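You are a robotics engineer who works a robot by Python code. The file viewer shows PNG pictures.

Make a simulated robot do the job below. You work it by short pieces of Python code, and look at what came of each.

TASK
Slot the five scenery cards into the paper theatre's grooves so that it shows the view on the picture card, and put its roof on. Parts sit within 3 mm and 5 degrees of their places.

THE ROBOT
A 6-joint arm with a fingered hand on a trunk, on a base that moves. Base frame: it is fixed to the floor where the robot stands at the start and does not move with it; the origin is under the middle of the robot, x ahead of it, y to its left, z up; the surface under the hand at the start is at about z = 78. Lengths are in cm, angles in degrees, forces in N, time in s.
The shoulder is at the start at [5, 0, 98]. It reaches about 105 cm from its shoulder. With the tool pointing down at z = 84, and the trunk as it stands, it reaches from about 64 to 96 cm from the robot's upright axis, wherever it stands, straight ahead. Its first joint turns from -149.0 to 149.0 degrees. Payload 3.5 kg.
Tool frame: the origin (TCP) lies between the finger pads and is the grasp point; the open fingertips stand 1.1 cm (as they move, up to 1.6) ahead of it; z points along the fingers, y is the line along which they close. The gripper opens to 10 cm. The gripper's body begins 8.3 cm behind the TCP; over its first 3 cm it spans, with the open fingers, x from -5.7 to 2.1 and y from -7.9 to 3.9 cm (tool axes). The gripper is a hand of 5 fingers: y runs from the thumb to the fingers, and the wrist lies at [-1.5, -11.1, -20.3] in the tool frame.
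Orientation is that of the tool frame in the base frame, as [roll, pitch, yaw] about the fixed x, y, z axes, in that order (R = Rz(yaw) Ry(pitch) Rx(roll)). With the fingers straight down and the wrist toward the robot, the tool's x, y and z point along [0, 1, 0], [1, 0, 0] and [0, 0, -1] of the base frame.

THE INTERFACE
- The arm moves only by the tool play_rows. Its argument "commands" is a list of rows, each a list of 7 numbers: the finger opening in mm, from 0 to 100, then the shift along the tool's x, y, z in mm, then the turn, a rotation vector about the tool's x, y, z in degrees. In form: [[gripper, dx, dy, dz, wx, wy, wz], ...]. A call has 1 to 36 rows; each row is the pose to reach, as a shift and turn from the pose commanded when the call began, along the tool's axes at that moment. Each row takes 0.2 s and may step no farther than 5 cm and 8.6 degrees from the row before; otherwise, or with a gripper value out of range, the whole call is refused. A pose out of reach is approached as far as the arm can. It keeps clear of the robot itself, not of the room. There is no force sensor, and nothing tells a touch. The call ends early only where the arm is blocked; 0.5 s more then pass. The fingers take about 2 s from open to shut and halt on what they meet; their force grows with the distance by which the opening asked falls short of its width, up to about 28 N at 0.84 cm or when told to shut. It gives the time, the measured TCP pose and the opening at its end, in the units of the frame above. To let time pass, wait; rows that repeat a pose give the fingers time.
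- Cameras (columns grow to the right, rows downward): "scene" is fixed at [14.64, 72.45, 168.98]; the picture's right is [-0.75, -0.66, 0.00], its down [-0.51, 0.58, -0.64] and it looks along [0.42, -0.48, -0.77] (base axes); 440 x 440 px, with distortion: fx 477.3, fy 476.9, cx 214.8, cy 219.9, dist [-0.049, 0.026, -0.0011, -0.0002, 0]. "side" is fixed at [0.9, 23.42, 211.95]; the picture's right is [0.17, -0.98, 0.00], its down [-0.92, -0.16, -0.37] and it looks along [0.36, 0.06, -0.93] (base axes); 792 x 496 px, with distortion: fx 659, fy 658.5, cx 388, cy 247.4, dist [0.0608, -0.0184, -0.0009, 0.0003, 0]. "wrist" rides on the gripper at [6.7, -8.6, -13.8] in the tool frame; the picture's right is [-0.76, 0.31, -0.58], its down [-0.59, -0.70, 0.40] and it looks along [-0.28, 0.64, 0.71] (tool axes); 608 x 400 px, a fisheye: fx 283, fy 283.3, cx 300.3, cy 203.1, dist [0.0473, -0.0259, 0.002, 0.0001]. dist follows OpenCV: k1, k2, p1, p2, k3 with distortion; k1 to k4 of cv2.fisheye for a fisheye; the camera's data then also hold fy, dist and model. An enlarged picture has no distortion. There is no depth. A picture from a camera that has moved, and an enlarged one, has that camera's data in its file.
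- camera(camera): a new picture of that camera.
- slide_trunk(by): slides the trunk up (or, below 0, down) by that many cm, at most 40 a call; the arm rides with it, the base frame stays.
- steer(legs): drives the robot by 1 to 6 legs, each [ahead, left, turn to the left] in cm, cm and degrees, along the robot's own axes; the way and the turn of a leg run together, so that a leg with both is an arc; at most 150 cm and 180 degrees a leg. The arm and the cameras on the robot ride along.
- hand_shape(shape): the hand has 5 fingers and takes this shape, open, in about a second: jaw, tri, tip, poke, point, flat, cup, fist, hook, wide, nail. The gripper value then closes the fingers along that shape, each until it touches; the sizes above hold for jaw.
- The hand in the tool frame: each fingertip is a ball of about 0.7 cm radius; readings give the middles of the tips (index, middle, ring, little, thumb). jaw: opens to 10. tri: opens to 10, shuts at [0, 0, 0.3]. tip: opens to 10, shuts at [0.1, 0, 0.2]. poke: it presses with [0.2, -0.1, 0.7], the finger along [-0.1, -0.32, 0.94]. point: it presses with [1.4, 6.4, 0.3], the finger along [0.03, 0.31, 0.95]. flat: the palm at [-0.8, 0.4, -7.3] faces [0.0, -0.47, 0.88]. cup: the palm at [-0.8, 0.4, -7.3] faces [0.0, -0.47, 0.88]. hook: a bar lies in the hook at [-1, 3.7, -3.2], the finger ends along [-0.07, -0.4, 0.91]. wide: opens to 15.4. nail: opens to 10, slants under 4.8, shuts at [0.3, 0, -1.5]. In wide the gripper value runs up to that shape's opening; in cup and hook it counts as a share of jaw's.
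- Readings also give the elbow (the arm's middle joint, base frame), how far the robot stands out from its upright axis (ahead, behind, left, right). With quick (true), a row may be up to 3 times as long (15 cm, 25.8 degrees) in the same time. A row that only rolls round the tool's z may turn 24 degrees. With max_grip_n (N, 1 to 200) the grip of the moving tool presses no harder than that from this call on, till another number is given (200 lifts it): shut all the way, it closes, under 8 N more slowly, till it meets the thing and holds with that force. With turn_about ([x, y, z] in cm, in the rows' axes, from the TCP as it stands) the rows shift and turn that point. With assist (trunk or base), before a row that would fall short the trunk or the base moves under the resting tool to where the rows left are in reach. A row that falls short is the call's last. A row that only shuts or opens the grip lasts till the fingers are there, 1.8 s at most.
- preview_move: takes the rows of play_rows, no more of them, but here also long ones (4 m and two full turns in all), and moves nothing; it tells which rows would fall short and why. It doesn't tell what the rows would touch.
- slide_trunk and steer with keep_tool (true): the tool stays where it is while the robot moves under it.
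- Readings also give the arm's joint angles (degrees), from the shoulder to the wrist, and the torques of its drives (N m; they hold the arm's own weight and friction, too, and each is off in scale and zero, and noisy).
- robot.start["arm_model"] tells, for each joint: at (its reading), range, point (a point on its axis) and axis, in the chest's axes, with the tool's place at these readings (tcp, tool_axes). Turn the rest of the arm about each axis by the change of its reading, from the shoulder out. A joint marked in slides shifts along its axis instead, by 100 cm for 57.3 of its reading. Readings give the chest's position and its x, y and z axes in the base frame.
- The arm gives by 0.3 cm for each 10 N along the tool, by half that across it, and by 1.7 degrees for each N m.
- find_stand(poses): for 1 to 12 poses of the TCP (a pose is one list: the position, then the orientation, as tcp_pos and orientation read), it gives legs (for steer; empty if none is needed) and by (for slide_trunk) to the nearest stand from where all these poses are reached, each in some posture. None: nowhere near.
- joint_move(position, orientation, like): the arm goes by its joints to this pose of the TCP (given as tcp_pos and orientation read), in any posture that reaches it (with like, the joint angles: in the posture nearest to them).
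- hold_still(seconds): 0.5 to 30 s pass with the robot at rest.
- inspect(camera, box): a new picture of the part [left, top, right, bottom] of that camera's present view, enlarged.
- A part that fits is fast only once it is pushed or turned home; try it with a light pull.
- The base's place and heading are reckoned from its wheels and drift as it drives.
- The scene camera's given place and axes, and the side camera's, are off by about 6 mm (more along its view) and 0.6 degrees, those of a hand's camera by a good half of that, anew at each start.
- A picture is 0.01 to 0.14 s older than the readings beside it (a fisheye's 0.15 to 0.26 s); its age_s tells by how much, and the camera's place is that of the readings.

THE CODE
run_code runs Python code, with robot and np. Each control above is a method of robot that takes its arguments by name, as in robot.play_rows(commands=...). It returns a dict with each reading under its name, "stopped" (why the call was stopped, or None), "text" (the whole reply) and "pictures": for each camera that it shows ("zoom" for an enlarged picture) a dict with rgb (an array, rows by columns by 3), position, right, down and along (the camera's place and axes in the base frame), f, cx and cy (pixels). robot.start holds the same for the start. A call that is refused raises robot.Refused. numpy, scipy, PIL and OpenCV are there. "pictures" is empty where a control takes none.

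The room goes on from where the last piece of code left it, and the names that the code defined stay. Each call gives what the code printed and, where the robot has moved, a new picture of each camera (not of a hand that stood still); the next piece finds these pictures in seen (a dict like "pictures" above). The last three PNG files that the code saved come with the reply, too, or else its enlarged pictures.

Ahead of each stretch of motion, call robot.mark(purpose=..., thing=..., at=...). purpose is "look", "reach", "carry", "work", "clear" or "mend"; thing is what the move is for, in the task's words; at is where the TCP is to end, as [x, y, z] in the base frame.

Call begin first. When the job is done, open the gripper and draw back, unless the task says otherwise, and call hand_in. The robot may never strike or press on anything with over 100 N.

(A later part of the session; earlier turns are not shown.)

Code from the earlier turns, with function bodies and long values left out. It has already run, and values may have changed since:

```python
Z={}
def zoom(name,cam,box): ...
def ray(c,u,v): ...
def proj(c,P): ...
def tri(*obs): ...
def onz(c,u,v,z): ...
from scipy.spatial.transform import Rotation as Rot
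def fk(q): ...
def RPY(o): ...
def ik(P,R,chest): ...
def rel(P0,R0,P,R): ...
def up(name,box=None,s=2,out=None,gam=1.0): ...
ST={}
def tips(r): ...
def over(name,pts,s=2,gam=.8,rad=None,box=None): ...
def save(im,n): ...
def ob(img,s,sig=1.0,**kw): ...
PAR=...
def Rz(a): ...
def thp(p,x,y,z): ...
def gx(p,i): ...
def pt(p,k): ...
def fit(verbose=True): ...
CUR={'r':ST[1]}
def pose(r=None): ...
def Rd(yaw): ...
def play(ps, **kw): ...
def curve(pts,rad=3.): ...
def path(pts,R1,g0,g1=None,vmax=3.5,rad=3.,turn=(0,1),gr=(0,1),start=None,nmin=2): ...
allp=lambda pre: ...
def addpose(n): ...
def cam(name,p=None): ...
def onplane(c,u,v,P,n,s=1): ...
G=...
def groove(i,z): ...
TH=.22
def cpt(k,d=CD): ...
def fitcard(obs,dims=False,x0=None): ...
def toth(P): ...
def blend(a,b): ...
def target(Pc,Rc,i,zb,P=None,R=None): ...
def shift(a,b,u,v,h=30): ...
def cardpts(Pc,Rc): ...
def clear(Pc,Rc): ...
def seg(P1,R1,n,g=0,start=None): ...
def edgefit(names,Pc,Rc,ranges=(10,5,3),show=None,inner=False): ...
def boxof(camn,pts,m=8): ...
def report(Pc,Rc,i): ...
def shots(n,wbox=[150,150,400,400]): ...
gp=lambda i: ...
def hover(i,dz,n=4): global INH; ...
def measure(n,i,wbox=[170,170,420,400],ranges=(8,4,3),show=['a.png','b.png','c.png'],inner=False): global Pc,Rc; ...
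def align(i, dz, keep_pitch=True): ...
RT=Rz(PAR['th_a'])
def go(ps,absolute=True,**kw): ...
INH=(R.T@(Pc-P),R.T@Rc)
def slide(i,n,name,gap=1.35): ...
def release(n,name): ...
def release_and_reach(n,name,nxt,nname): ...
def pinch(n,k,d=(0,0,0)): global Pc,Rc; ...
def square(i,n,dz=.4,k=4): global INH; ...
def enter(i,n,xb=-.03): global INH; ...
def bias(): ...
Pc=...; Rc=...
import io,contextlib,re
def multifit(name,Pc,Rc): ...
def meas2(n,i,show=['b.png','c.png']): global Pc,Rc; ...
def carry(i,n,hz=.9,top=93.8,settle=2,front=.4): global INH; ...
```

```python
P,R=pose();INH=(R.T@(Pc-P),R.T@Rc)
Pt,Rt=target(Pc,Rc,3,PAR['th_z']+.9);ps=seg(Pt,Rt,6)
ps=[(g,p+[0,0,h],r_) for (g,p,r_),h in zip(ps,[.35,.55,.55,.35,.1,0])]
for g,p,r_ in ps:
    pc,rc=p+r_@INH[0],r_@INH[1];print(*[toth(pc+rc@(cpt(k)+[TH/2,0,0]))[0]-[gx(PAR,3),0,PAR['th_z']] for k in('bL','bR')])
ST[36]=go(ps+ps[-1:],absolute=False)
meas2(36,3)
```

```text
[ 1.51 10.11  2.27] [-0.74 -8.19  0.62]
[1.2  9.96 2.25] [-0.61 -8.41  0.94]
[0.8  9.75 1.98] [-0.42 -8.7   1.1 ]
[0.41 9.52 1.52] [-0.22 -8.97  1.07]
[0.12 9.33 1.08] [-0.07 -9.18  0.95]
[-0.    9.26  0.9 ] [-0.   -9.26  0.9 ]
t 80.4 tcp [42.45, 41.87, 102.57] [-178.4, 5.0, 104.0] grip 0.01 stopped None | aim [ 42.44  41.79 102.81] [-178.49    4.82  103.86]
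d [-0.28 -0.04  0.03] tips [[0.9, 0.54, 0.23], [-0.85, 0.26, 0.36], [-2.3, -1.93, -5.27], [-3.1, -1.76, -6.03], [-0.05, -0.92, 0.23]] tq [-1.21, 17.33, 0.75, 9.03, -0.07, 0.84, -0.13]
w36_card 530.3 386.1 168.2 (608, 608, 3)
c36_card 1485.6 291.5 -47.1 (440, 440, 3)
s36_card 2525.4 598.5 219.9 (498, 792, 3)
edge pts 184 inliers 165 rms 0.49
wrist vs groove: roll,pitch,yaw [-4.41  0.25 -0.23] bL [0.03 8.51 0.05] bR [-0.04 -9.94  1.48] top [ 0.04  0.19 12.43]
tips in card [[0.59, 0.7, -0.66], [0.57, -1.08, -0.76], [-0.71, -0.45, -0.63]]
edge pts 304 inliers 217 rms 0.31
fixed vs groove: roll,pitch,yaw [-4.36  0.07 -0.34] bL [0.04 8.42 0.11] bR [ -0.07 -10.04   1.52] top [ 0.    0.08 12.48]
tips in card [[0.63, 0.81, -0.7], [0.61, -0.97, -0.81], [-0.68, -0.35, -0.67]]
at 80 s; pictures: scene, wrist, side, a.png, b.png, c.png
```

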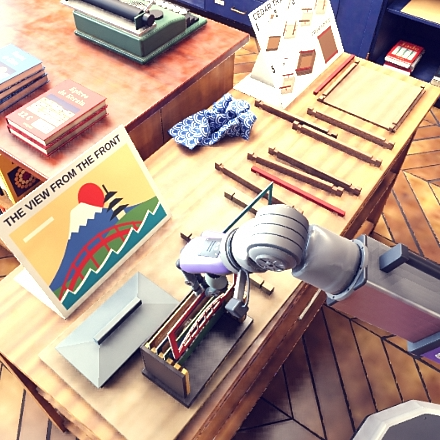

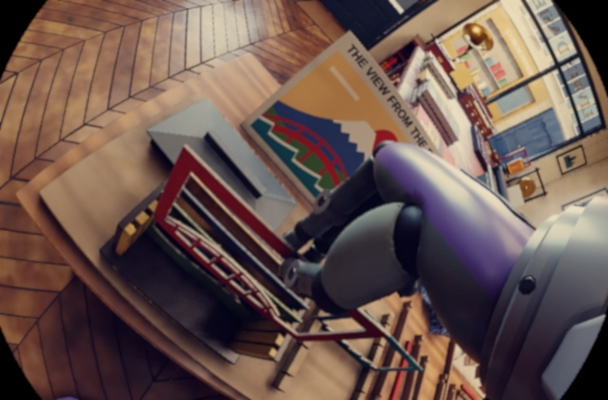

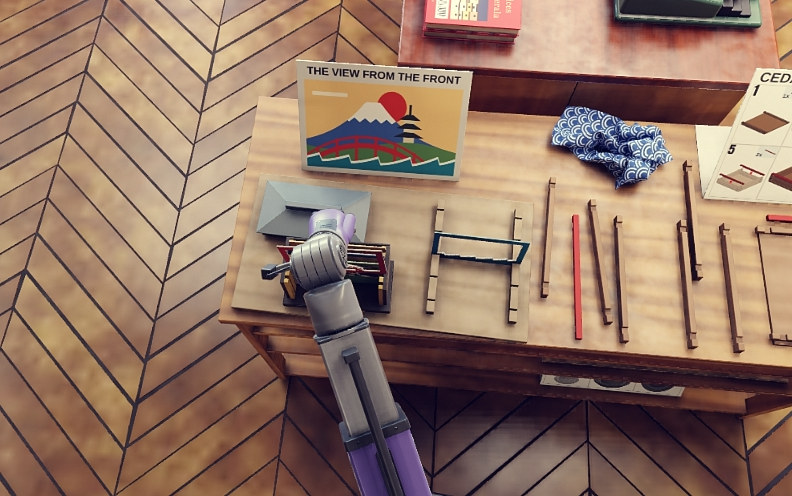

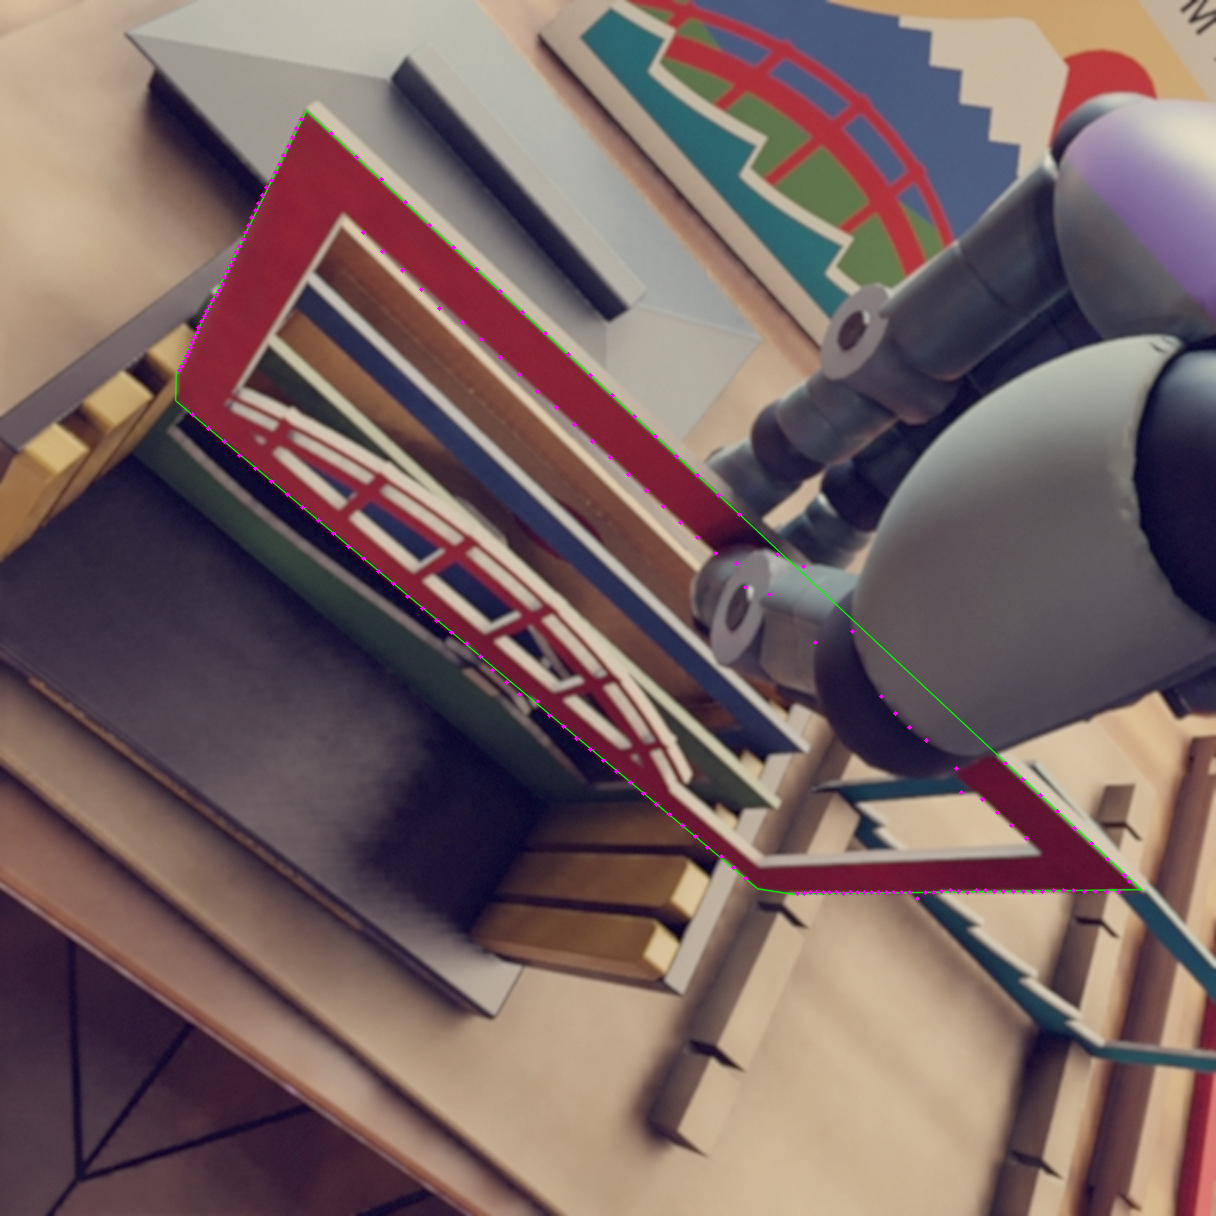

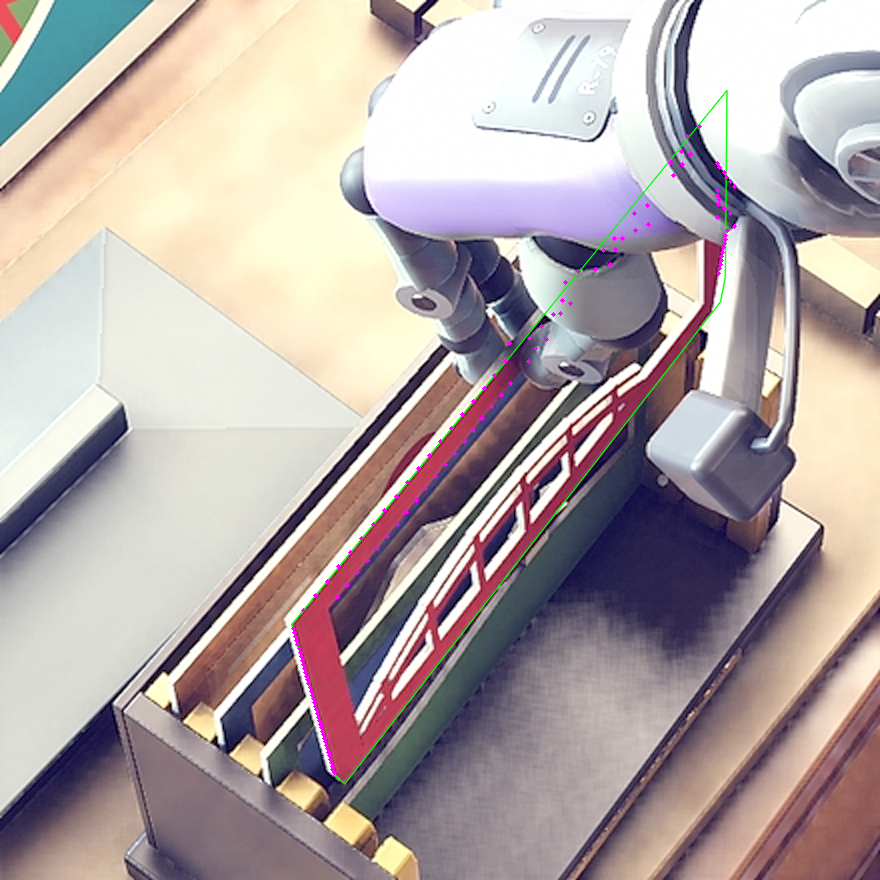

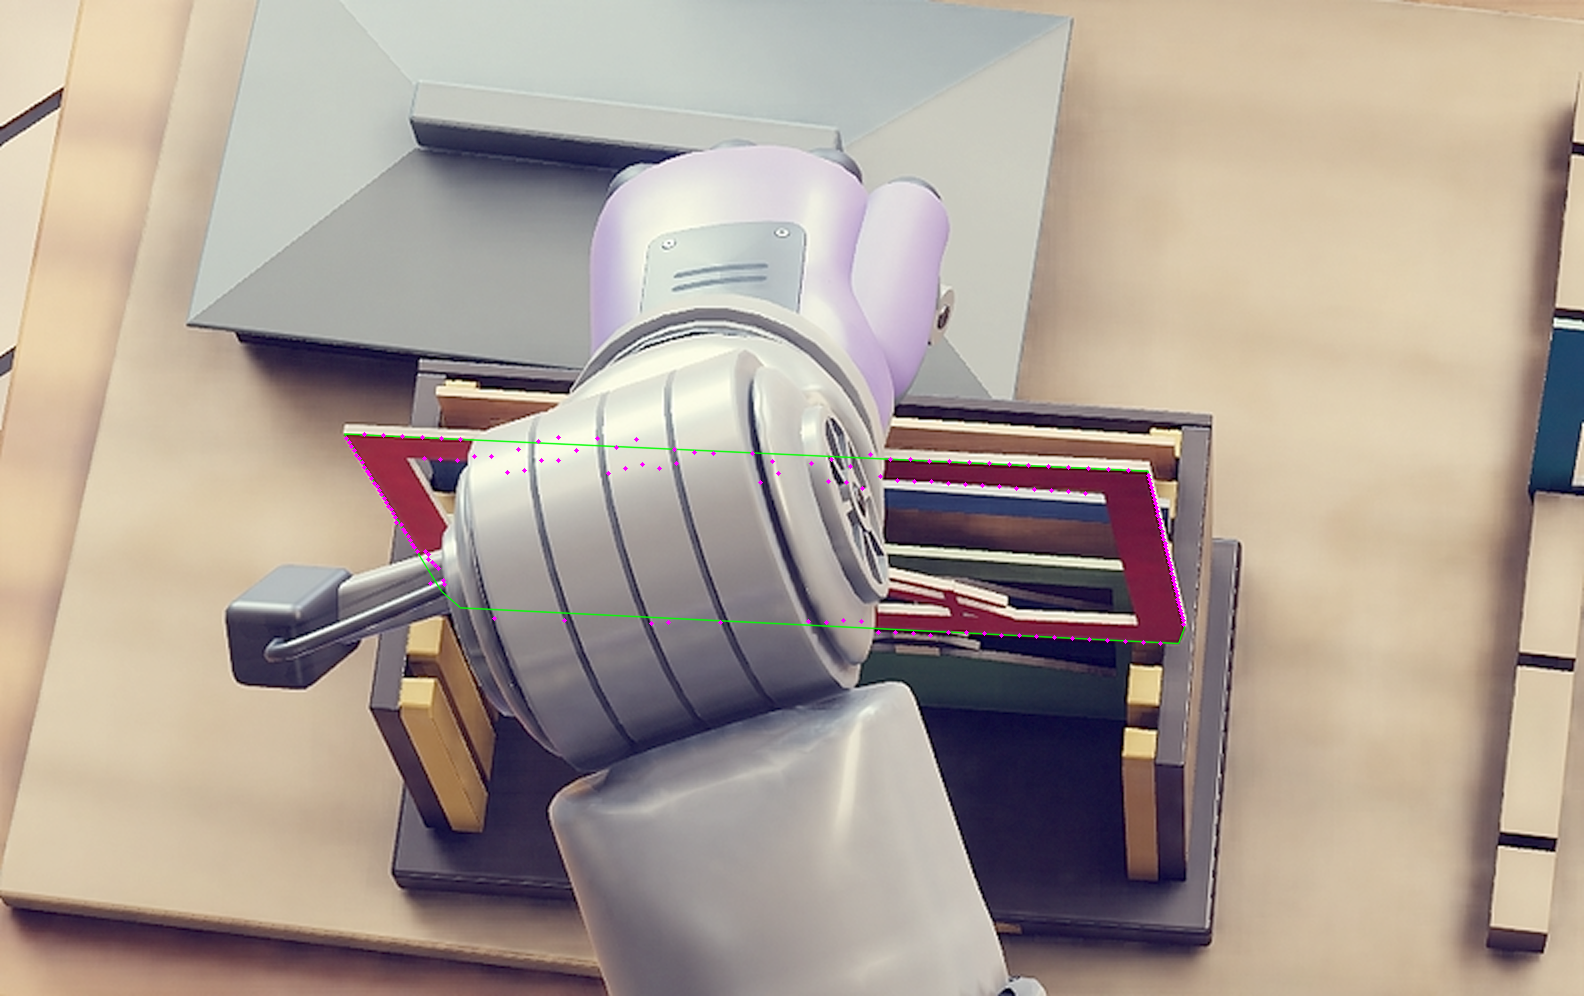

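```python
square(3,37,dz=.5,k=3)
meas2(37,3,show=None)
```

```text
t 81.3 tcp [42.38, 41.73, 102.4] [-178.9, 0.7, 104.0] grip 0.01 stopped None | aim [ 42.45  41.82 102.27] [-179.11    0.7   104.3 ]
d [-0.21  0.05 -0.1 ] tips [[0.9, 0.54, 0.23], [-0.85, 0.26, 0.36], [-2.3, -1.93, -5.27], [-3.1, -1.76, -6.03], [-0.05, -0.92, 0.23]] tq [-1.06, 17.14, 0.24, 9.19, 0.05, 0.86, -0.15]
w37_card 530.3 386.1 168.2 (608, 608, 3)
c37_card 1485.6 291.5 -47.1 (440, 440, 3)
s37_card 2525.4 598.5 219.9 (498, 792, 3)
edge pts 184 inliers 171 rms 0.51
wrist vs groove: roll,pitch,yaw [-0.41  0.71 -0.47] bL [-0.11  9.17  0.5 ] bR [-0.25 -9.34  0.63] top [-0.03 -0.   12.26]
tips in card [[0.59, 0.73, -0.63], [0.57, -1.04, -0.75], [-0.71, -0.43, -0.62]]
edge pts 334 inliers 249 rms 0.31
fixed vs groove: roll,pitch,yaw [-0.26  0.33 -0.35] bL [0.01 9.18 0.56] bR [-0.1  -9.33  0.64] top [ 0.02 -0.02 12.29]
tips in card [[0.53, 0.75, -0.67], [0.51, -1.02, -0.78], [-0.77, -0.41, -0.64]]
at 81 s; pictures: scene, wrist, side, 220_zoom.png, 221_zoom.png, 222_zoom.png
```

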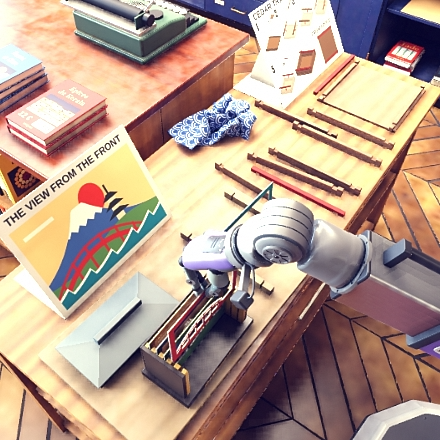

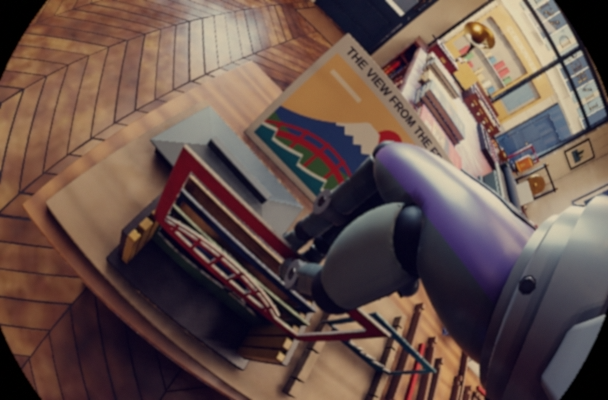

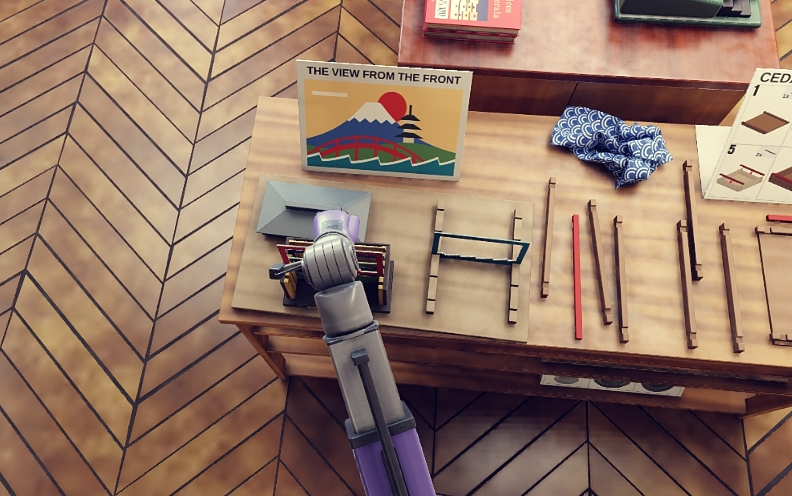

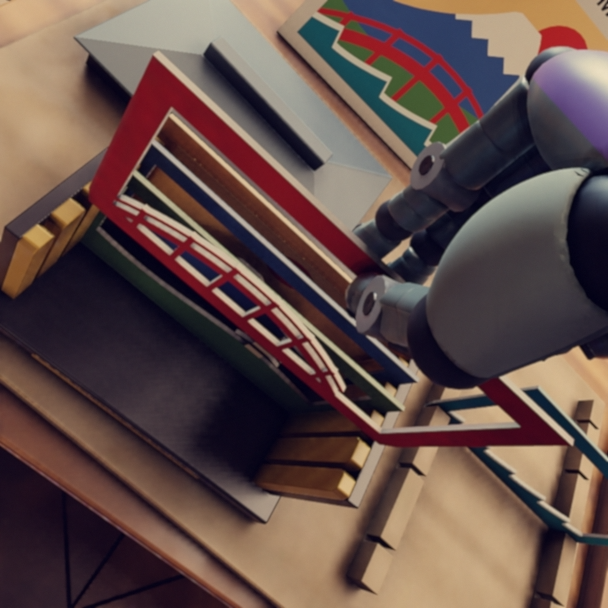

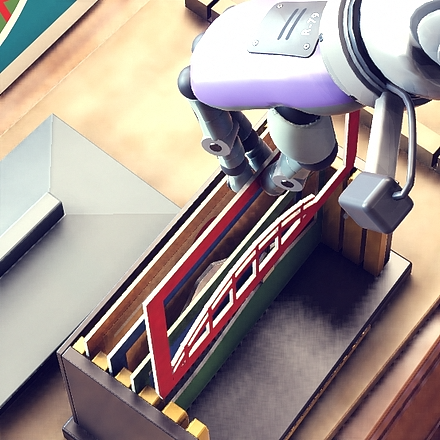

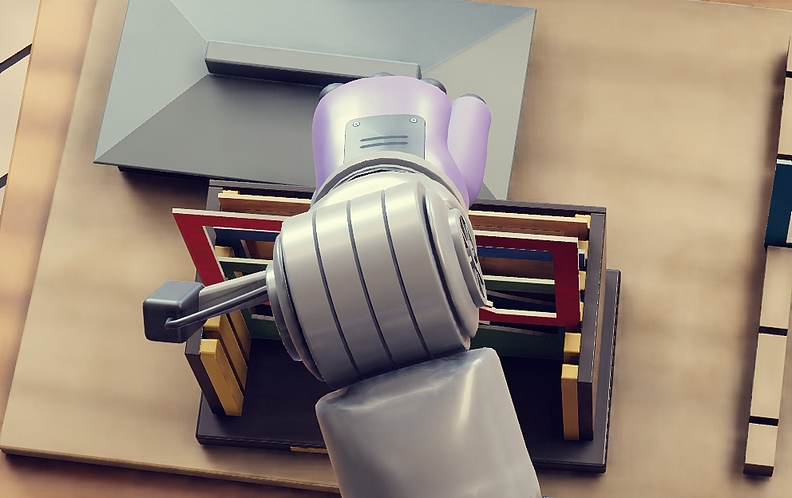

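```python
P,R=pose();INH=(R.T@(Pc-P),R.T@Rc);d=RT@[.02,.05,0]
ST[38]=go([(0,P+d-[0,0,z],R) for z in(.2,.6,1.05,1.5,1.85,1.95)],absolute=False)
meas2(38,3,show=None);up('s38_card',[130,150,640,420],3,'a.png',.8);up('w38_card',None,2,'b.png',.7);
```

```text
t 82.8 tcp [42.47, 41.79, 100.37] [-178.9, 0.7, 104.0] grip 0.01 stopped None | aim [ 42.39  41.78 100.45] [-178.9    0.7  104. ]
d [-0.28  0.05 -0.02] tips [[0.9, 0.54, 0.23], [-0.85, 0.26, 0.36], [-2.3, -1.93, -5.27], [-3.21, -1.68, -6.05], [-0.05, -0.92, 0.23]] tq [-0.54, 17.38, 0.22, 8.41, 0.1, 0.88, -0.2]
w38_card 530.3 386.1 168.2 (608, 608, 3)
c38_card 1485.6 291.5 -47.1 (440, 440, 3)
s38_card 2525.4 598.5 219.9 (498, 792, 3)
edge pts 184 inliers 166 rms 0.45
wrist vs groove: roll,pitch,yaw [-0.86  0.16 -0.4 ] bL [ 0.09  9.14 -1.56] bR [-0.03 -9.37 -1.28] top [ 0.06  0.06 10.27]
tips in card [[0.58, 0.72, -0.67], [0.56, -1.05, -0.8], [-0.72, -0.43, -0.66]]
edge pts 318 inliers 238 rms 0.34
fixed vs groove: roll,pitch,yaw [-0.55  0.14 -0.33] bL [ 0.05  9.25 -1.47] bR [-0.06 -9.26 -1.3 ] top [ 0.02  0.11 10.31]
tips in card [[0.62, 0.67, -0.72], [0.6, -1.1, -0.84], [-0.68, -0.48, -0.69]]
at 83 s; pictures: scene, wrist, side, a.png, b.png
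```

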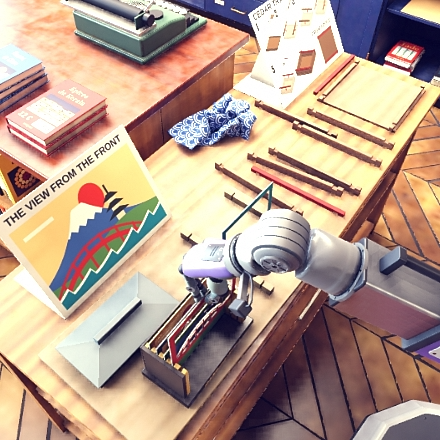

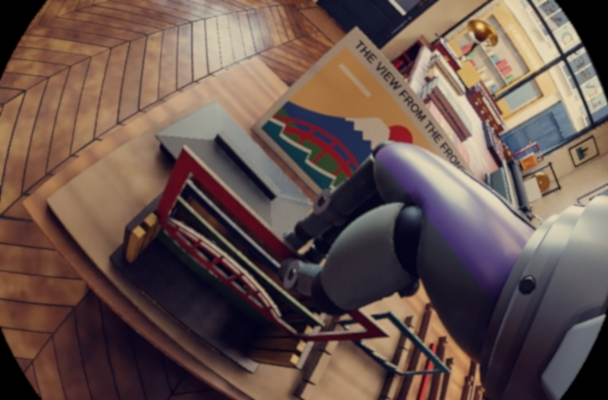

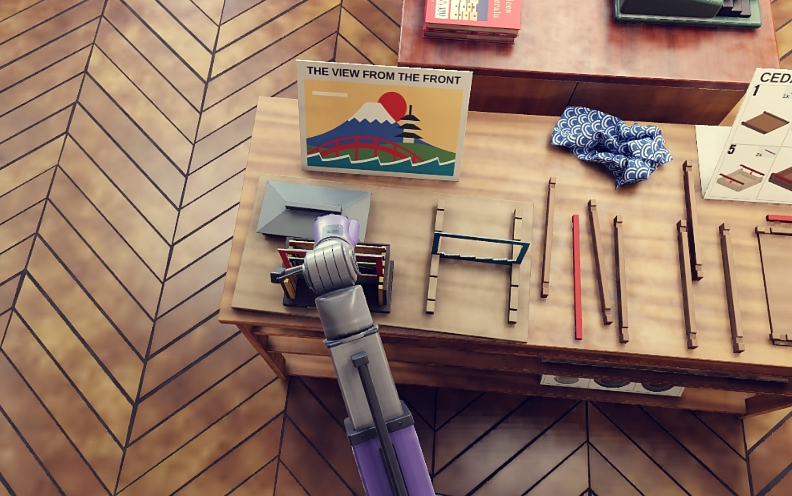

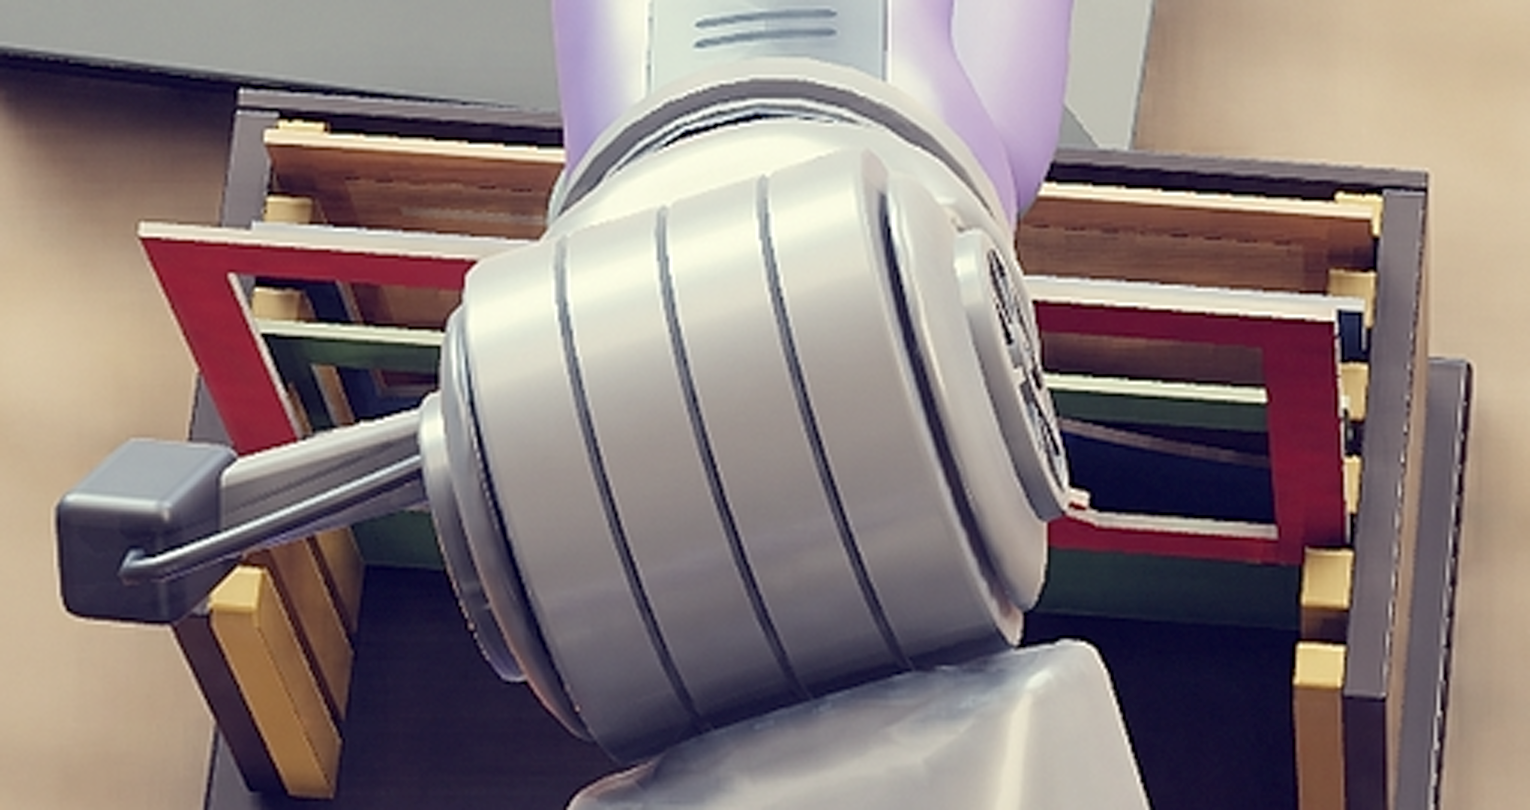

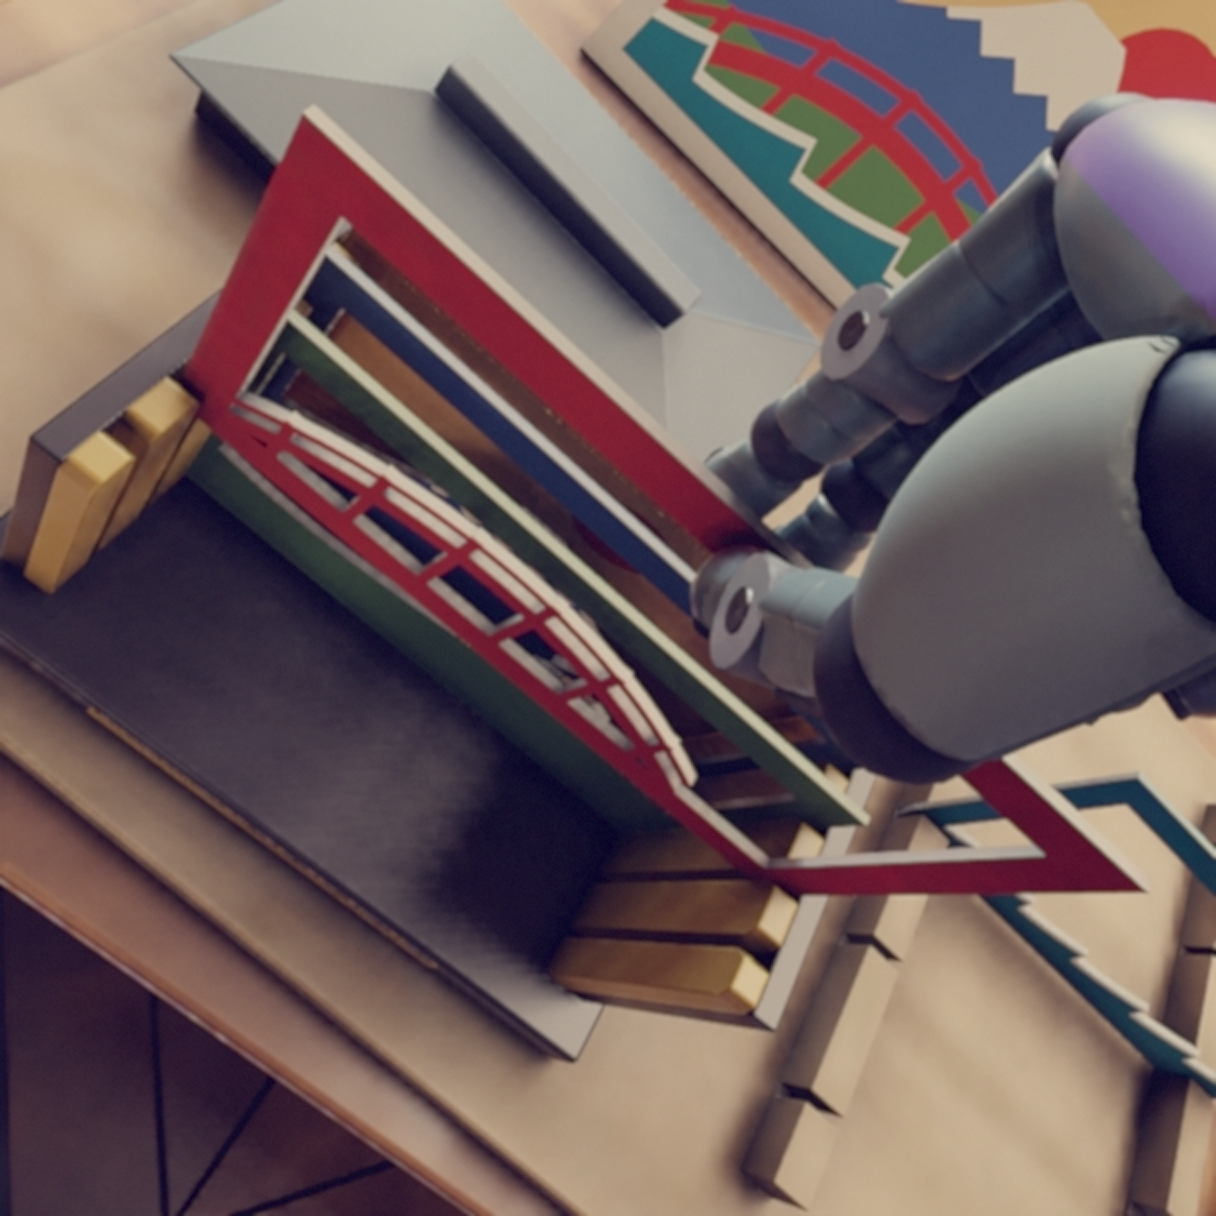

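```python
def bias(): return np.zeros(3)
slide(3,39,'bridge scenery card',gap=1.5)
zoom('w39_card','wrist',[140,130,400,380])
red=lambda n:(lambda a:(a[...,0]>1.8*a[...,1]+10)&(a[...,0]>1.5*a[...,2]))(Z[n]['rgb'][40:130,110:230].astype(float))
a,b=red('w38_card'),red('w39_card');iou=(a&b).sum()/max(1,(a|b).sum());print('same place in hand',iou)
if ST[39]['stopped'] is None and iou>.6:
    G['teal']=G['teal']+[-.05,0,.03]
    release_and_reach(40,'bridge scenery card','teal','waves scenery card')
    zoom('s41_th','side',[270,222,402,305]);zoom('w41_card','wrist',[140,130,400,380])
    Pc,Rc=edgefit(['w41_card'],np.array([PAR['teal_x'],PAR['teal_y'],PAR['cz']]),Rz(3.1)@Rot.from_euler('y',2.3,degrees=True).as_matrix(),inner=True)
    print(Pc,Rot.from_matrix(Rc).as_euler('xyz',degrees=True),((tips(CUR['r'])-Pc)@Rc)[[0,1,4]])
```

```text
t 84.6 tcp [42.17, 41.8, 93.38] [-179.2, 0.5, 104.5] grip 0.01 stopped None | aim [42.43 41.68 93.24] [-179.12    0.18  104.33]
d [-0.02 -0.07 -0.16] tips [[0.9, 0.54, 0.23], [-0.85, 0.26, 0.36], [-2.3, -1.93, -5.27], [-3.21, -1.68, -6.05], [-0.05, -0.92, 0.23]] tq [-1.24, 16.41, 0.25, 3.95, 0.16, 0.43, -0.24]
w39_card 530.3 386.1 168.2 (608, 608, 3)
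same place in hand 0.7769140164899883
t 86.7 tcp [42.37, 41.7, 95.29] [-179.2, 0.5, 104.5] grip 1.28 stopped None | aim [42.17 41.8  95.18] [-179.2    0.5  104.5]
d [-0.22  0.03 -0.27] tips [[0.87, 1.42, 0.42], [-0.76, 1.46, 0.43], [-2.26, -1.52, -4.14], [-3.31, -1.58, -4.98], [-0.01, -1.56, 0.29]] tq [-0.84, 17.09, 0.34, 6.41, 0.03, 0.81, -0.18]
t 90.2 tcp [53.95, 14.54, 90.51] [179.7, -0.1, 93.1] grip 2.34 stopped None | aim [53.93 14.41 90.81] [180.    0.   93.1]
d [-0.24 -0.1   0.03] tips [[0.89, 1.88, 0.31], [-0.82, 1.89, 0.34], [-2.26, -1.52, -4.14], [-3.31, -1.58, -4.98], [0.0, -1.93, 0.3]] tq [-1.16, 18.4, 0.35, 3.86, 0.22, 0.92, -0.17]
s41_th 3952.2 707.1 152.4 (498, 792, 3)
w41_card 530.3 386.1 168.2 (608, 608, 3)
edge pts 171 inliers 156 rms 0.3
[54.55 14.44 91.32] [-0.09  2.78  3.06] [[ 1.34  1.02 -1.05]
 [ 1.35 -0.69 -1.08]
 [-2.46  0.13 -1.24]]
at 90 s; pictures: scene, wrist, side, 230_zoom.png, 233_zoom.png, 234_zoom.png
```

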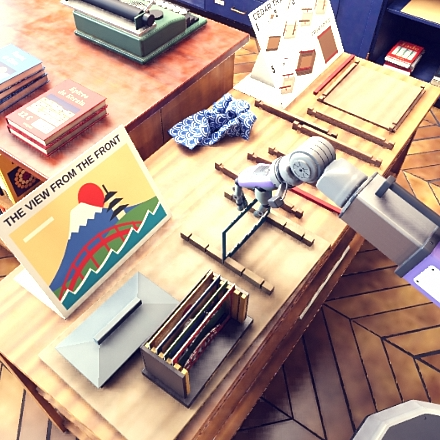

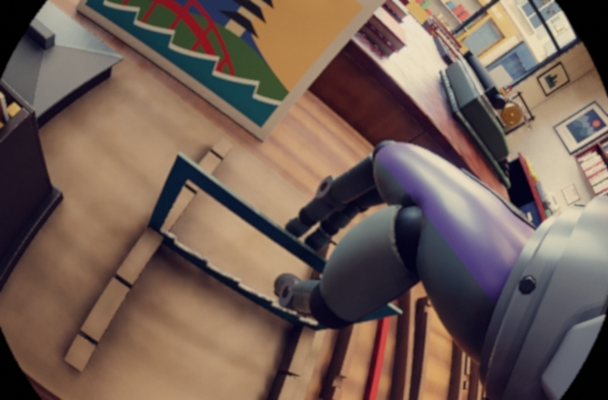

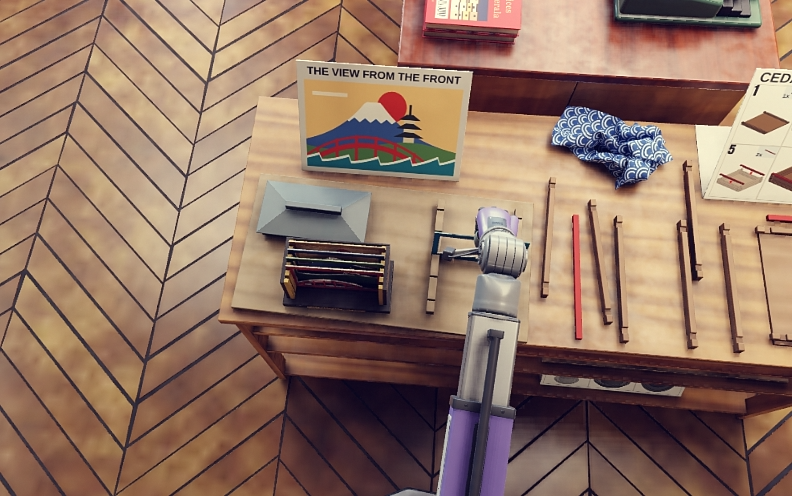

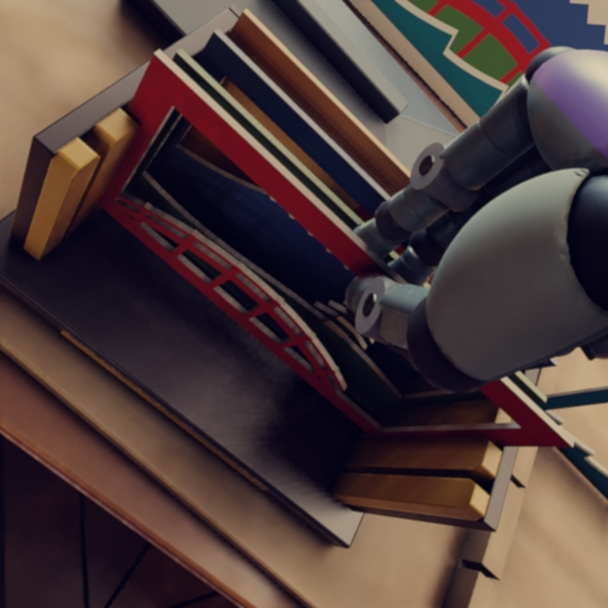

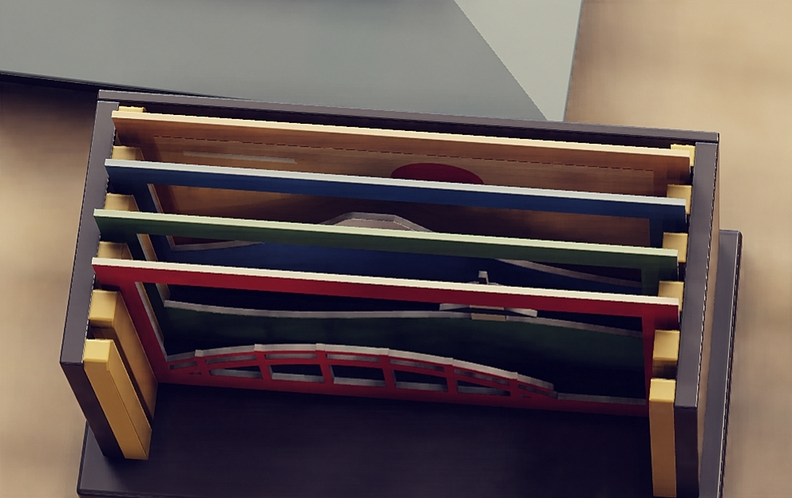

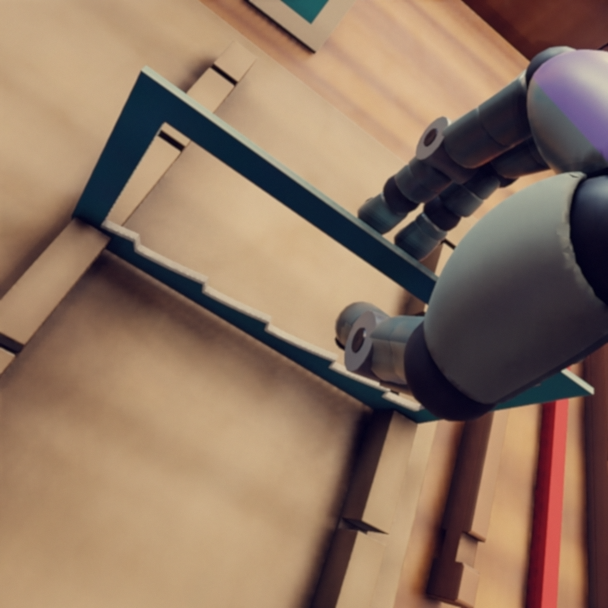

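```python
P,R=pose();P=P+[.08,-.05,.3]
ST[42]=go([(18,P,R)]+[(0,P,R)]*4,absolute=False,max_grip_n=5)
zoom('w42_card','wrist',[140,130,400,380]);P,R=pose()
Pc,Rc=edgefit(['w42_card'],np.array([P[0]-.2,G['teal'][1],PAR['cz']]),Rz(3.1),show=['a.png'],inner=True)
print(Pc,Rot.from_matrix(Rc).as_euler('xyz',degrees=True),((tips(CUR['r'])-Pc)@Rc)[[0,1,4]])
```

```text
t 92.7 tcp [54.07, 14.6, 90.74] [179.9, -0.2, 93.1] grip 0.57 stopped None | aim [54.03 14.49 90.81] [179.7  -0.1  93.1]
d [-0.28 -0.21  0.1 ] tips [[0.83, 1.14, 0.3], [-0.98, 0.67, 0.31], [-2.29, -1.86, -4.51], [-3.15, -1.75, -5.31], [0.04, -0.72, 0.18]] tq [-1.15, 18.88, 0.24, 4.05, 0.34, 0.84, -0.21]
w42_card 530.3 386.1 168.2 (608, 608, 3)
edge pts 174 inliers 164 rms 0.32
[54.16 14.38 91.43] [0.   1.81 2.82] [[ 1.09  1.06 -0.95]
 [ 0.63 -0.75 -0.98]
 [-0.77  0.26 -0.89]]
at 93 s; pictures: scene, wrist, side, a.png
```

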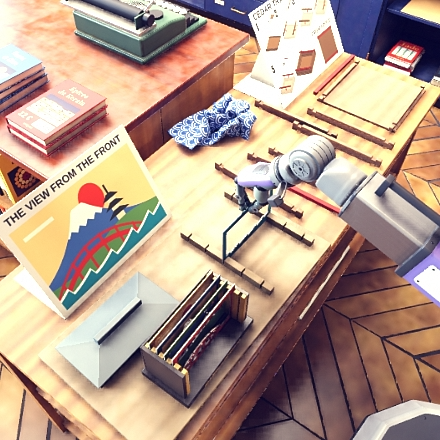

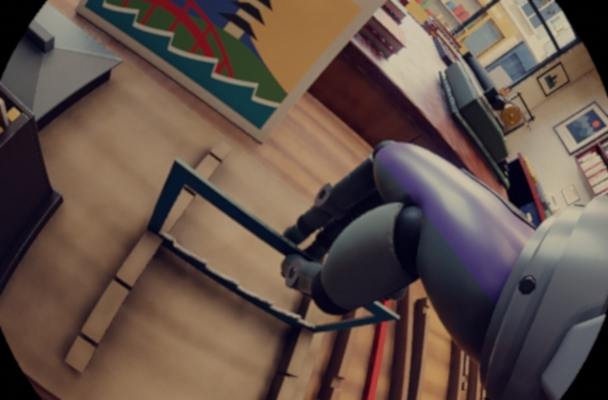

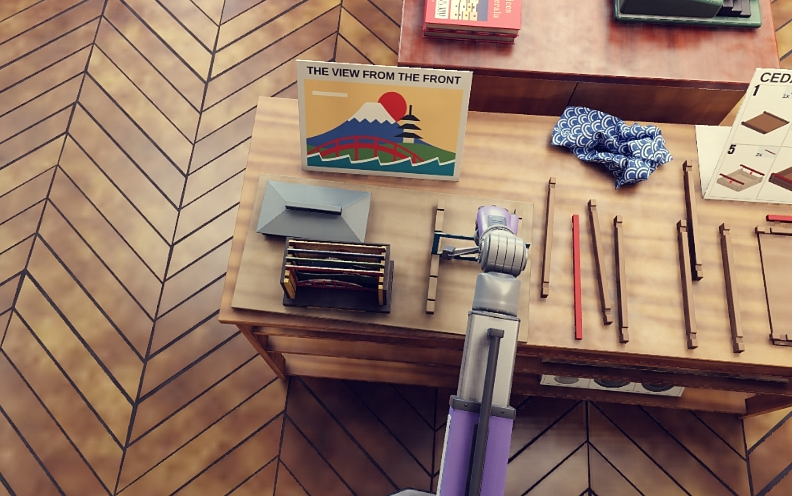

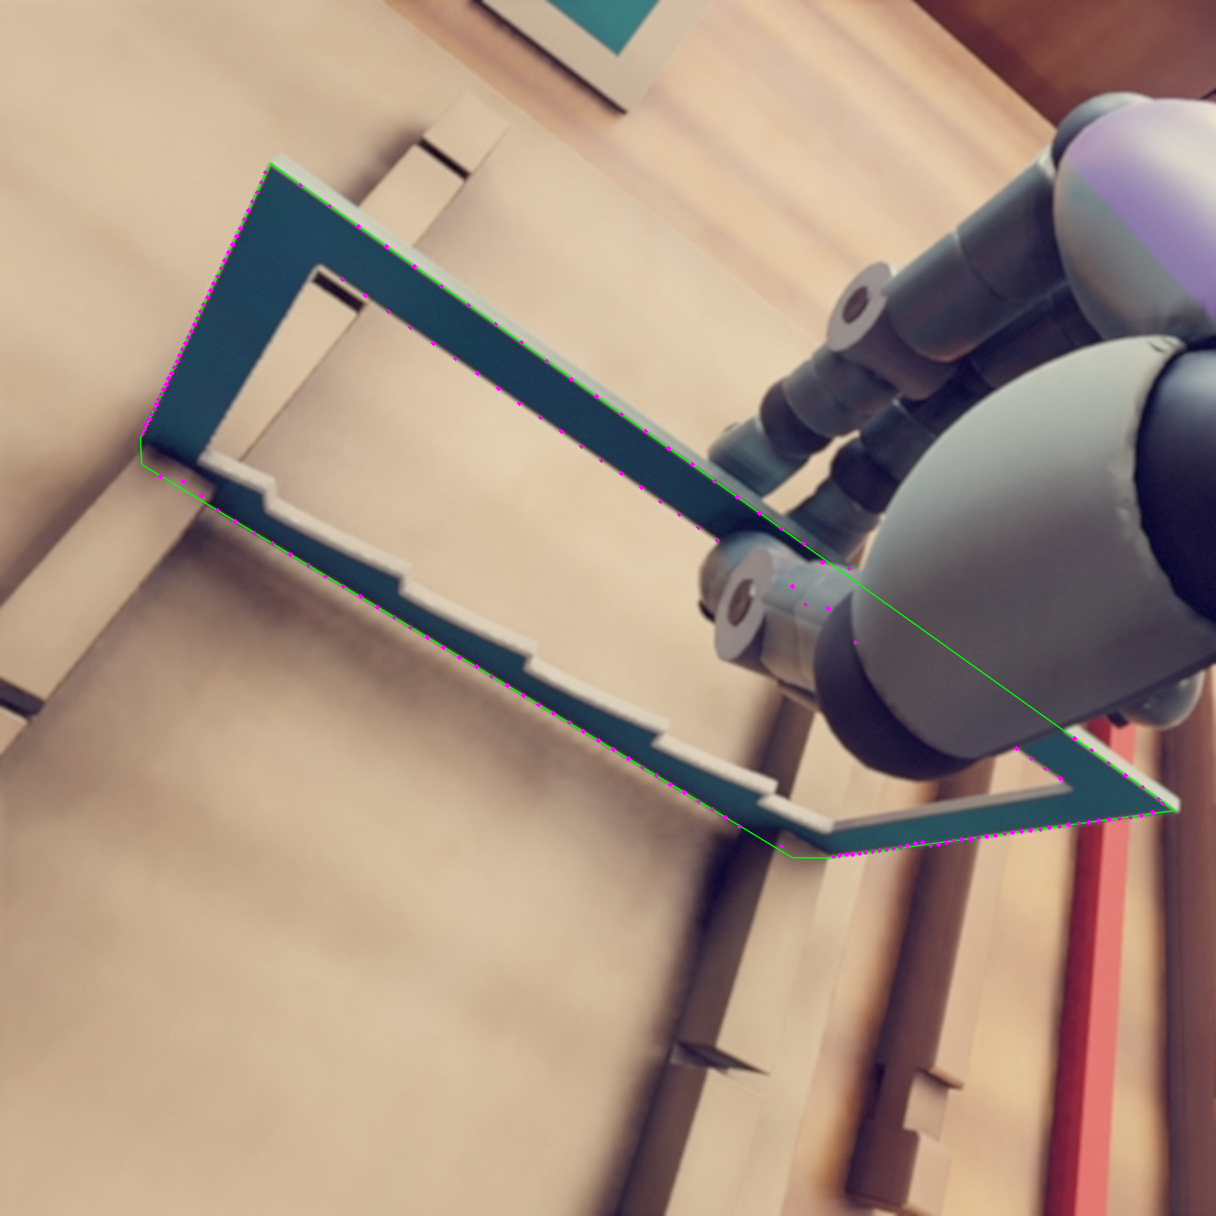

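```python
r=robot.hold_still(seconds=1.0);CUR['r']=r;ST[43]=r;print(r['time'],r['grip_width'],r['fingertips'],r['joint torques'])
zoom('w43_card','wrist',[140,130,400,380]);zoom('w43_g','wrist',[230,190,370,320])
Pc,Rc=edgefit(['w43_card'],Pc,Rc,inner=True)
print(Pc,Rot.from_matrix(Rc).as_euler('xyz',degrees=True),((tips(CUR['r'])-Pc)@Rc)[[0,1,4]])
up('w43_g',None,1.5,'a.png',.6);
```

```text
93.7 0.08 [[0.79, 0.97, 0.33], [-0.79, 0.66, 0.41], [-2.35, -1.87, -5.18], [-3.24, -1.7, -6.01], [0.09, -0.7, 0.3]] [-1.16, 18.91, 0.22, 4.38, 0.25, 0.75, -0.17]
w43_card 530.3 386.1 168.2 (608, 608, 3)
w43_g 1144.7 305.1 77.4 (608, 608, 3)
edge pts 176 inliers 164 rms 0.34
[54.17 14.41 91.36] [-0.05  1.88  2.81] [[ 0.91  0.99 -0.9 ]
 [ 0.61 -0.59 -0.99]
 [-0.76  0.28 -0.93]]
at 94 s; pictures: scene, wrist, side, a.png
```

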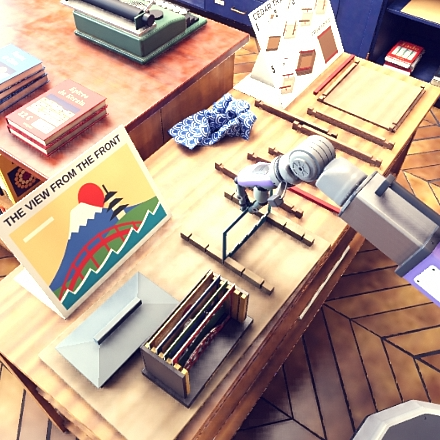

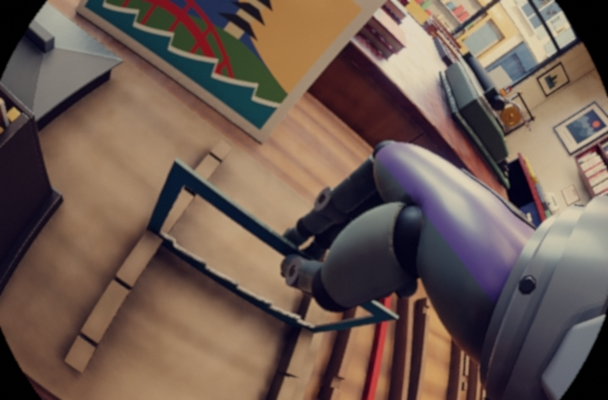

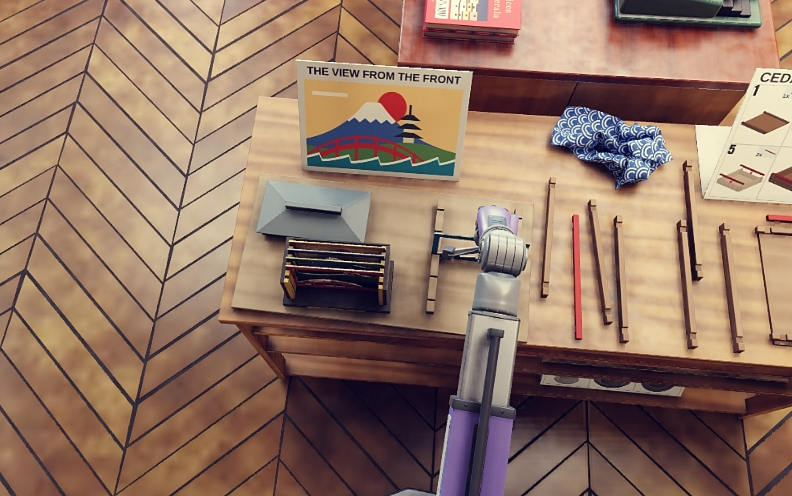

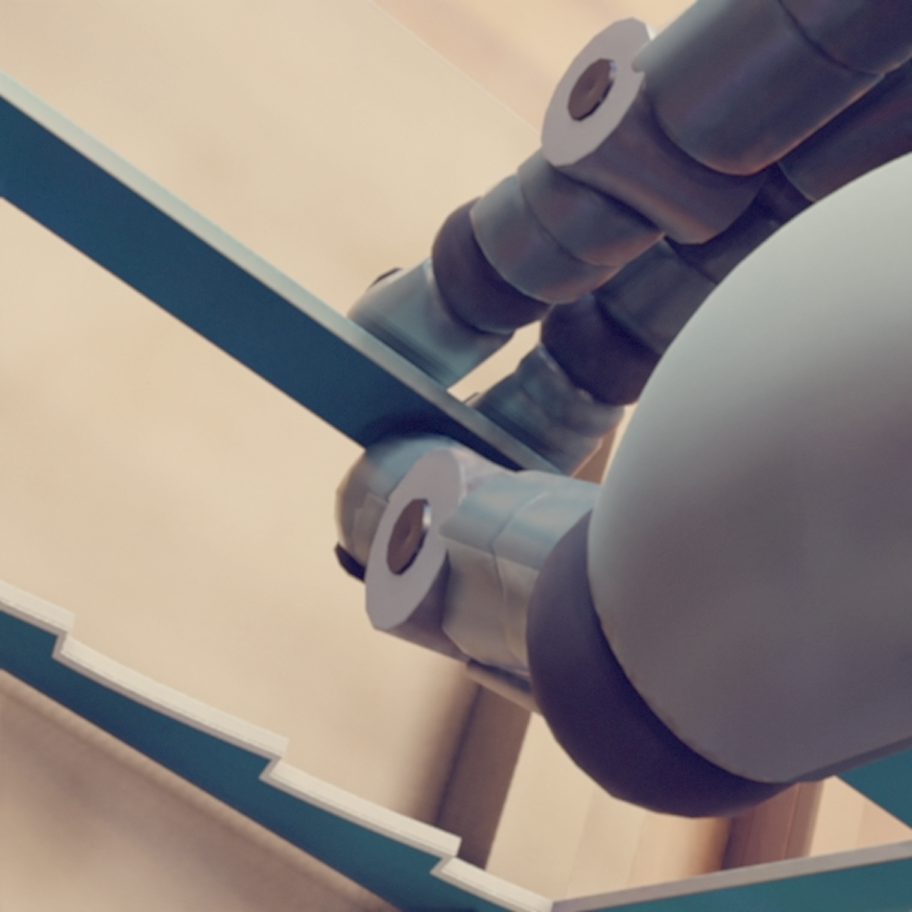

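```python
P,R=pose();INH=(R.T@(Pc-P),R.T@Rc)
robot.mark(purpose='carry',thing='waves scenery card',at=list(groove(4,93.3)))
ps=seg(P+[0,0,3.6],R,6);ps+=ps[-1:]
ST[44]=go(ps,absolute=False)
zoom('w44_card','wrist',[140,130,400,380]);P,R=pose()
Pc,Rc=multifit('w44_card',P+R@INH[0],Rz(-5)@R@INH[1])
Pc,Rc=edgefit(['w44_card'],Pc,Rc,ranges=(3,),show=['a.png'],inner=True)
print(Pc,Rot.from_matrix(Rc).as_euler('xyz',degrees=True),((tips(CUR['r'])-Pc)@Rc)[[0,1,4]])
```

```text
t 95.5 tcp [54.04, 14.35, 94.32] [179.7, -0.1, 93.1] grip 0.2 stopped None | aim [54.07 14.6  94.36] [179.9  -0.2  93.1]
d [-0.25  0.04  0.14] tips [[0.79, 0.97, 0.33], [-0.9, 0.55, 0.33], [-2.28, -1.92, -5.28], [-3.17, -1.72, -6.12], [0.11, -0.52, 0.29]] tq [-0.99, 18.66, 0.52, 5.27, 0.27, 0.88, -0.2]
w44_card 530.3 386.1 168.2 (608, 608, 3)
edge pts 188 inliers 176 rms 0.36
[54.14 14.26 94.79] [  0.17   2.09 -15.44] [[ 0.58  1.11 -0.78]
 [ 0.72 -0.62 -0.77]
 [-0.62 -0.01 -0.79]]
at 96 s; pictures: scene, wrist, side, a.png
```

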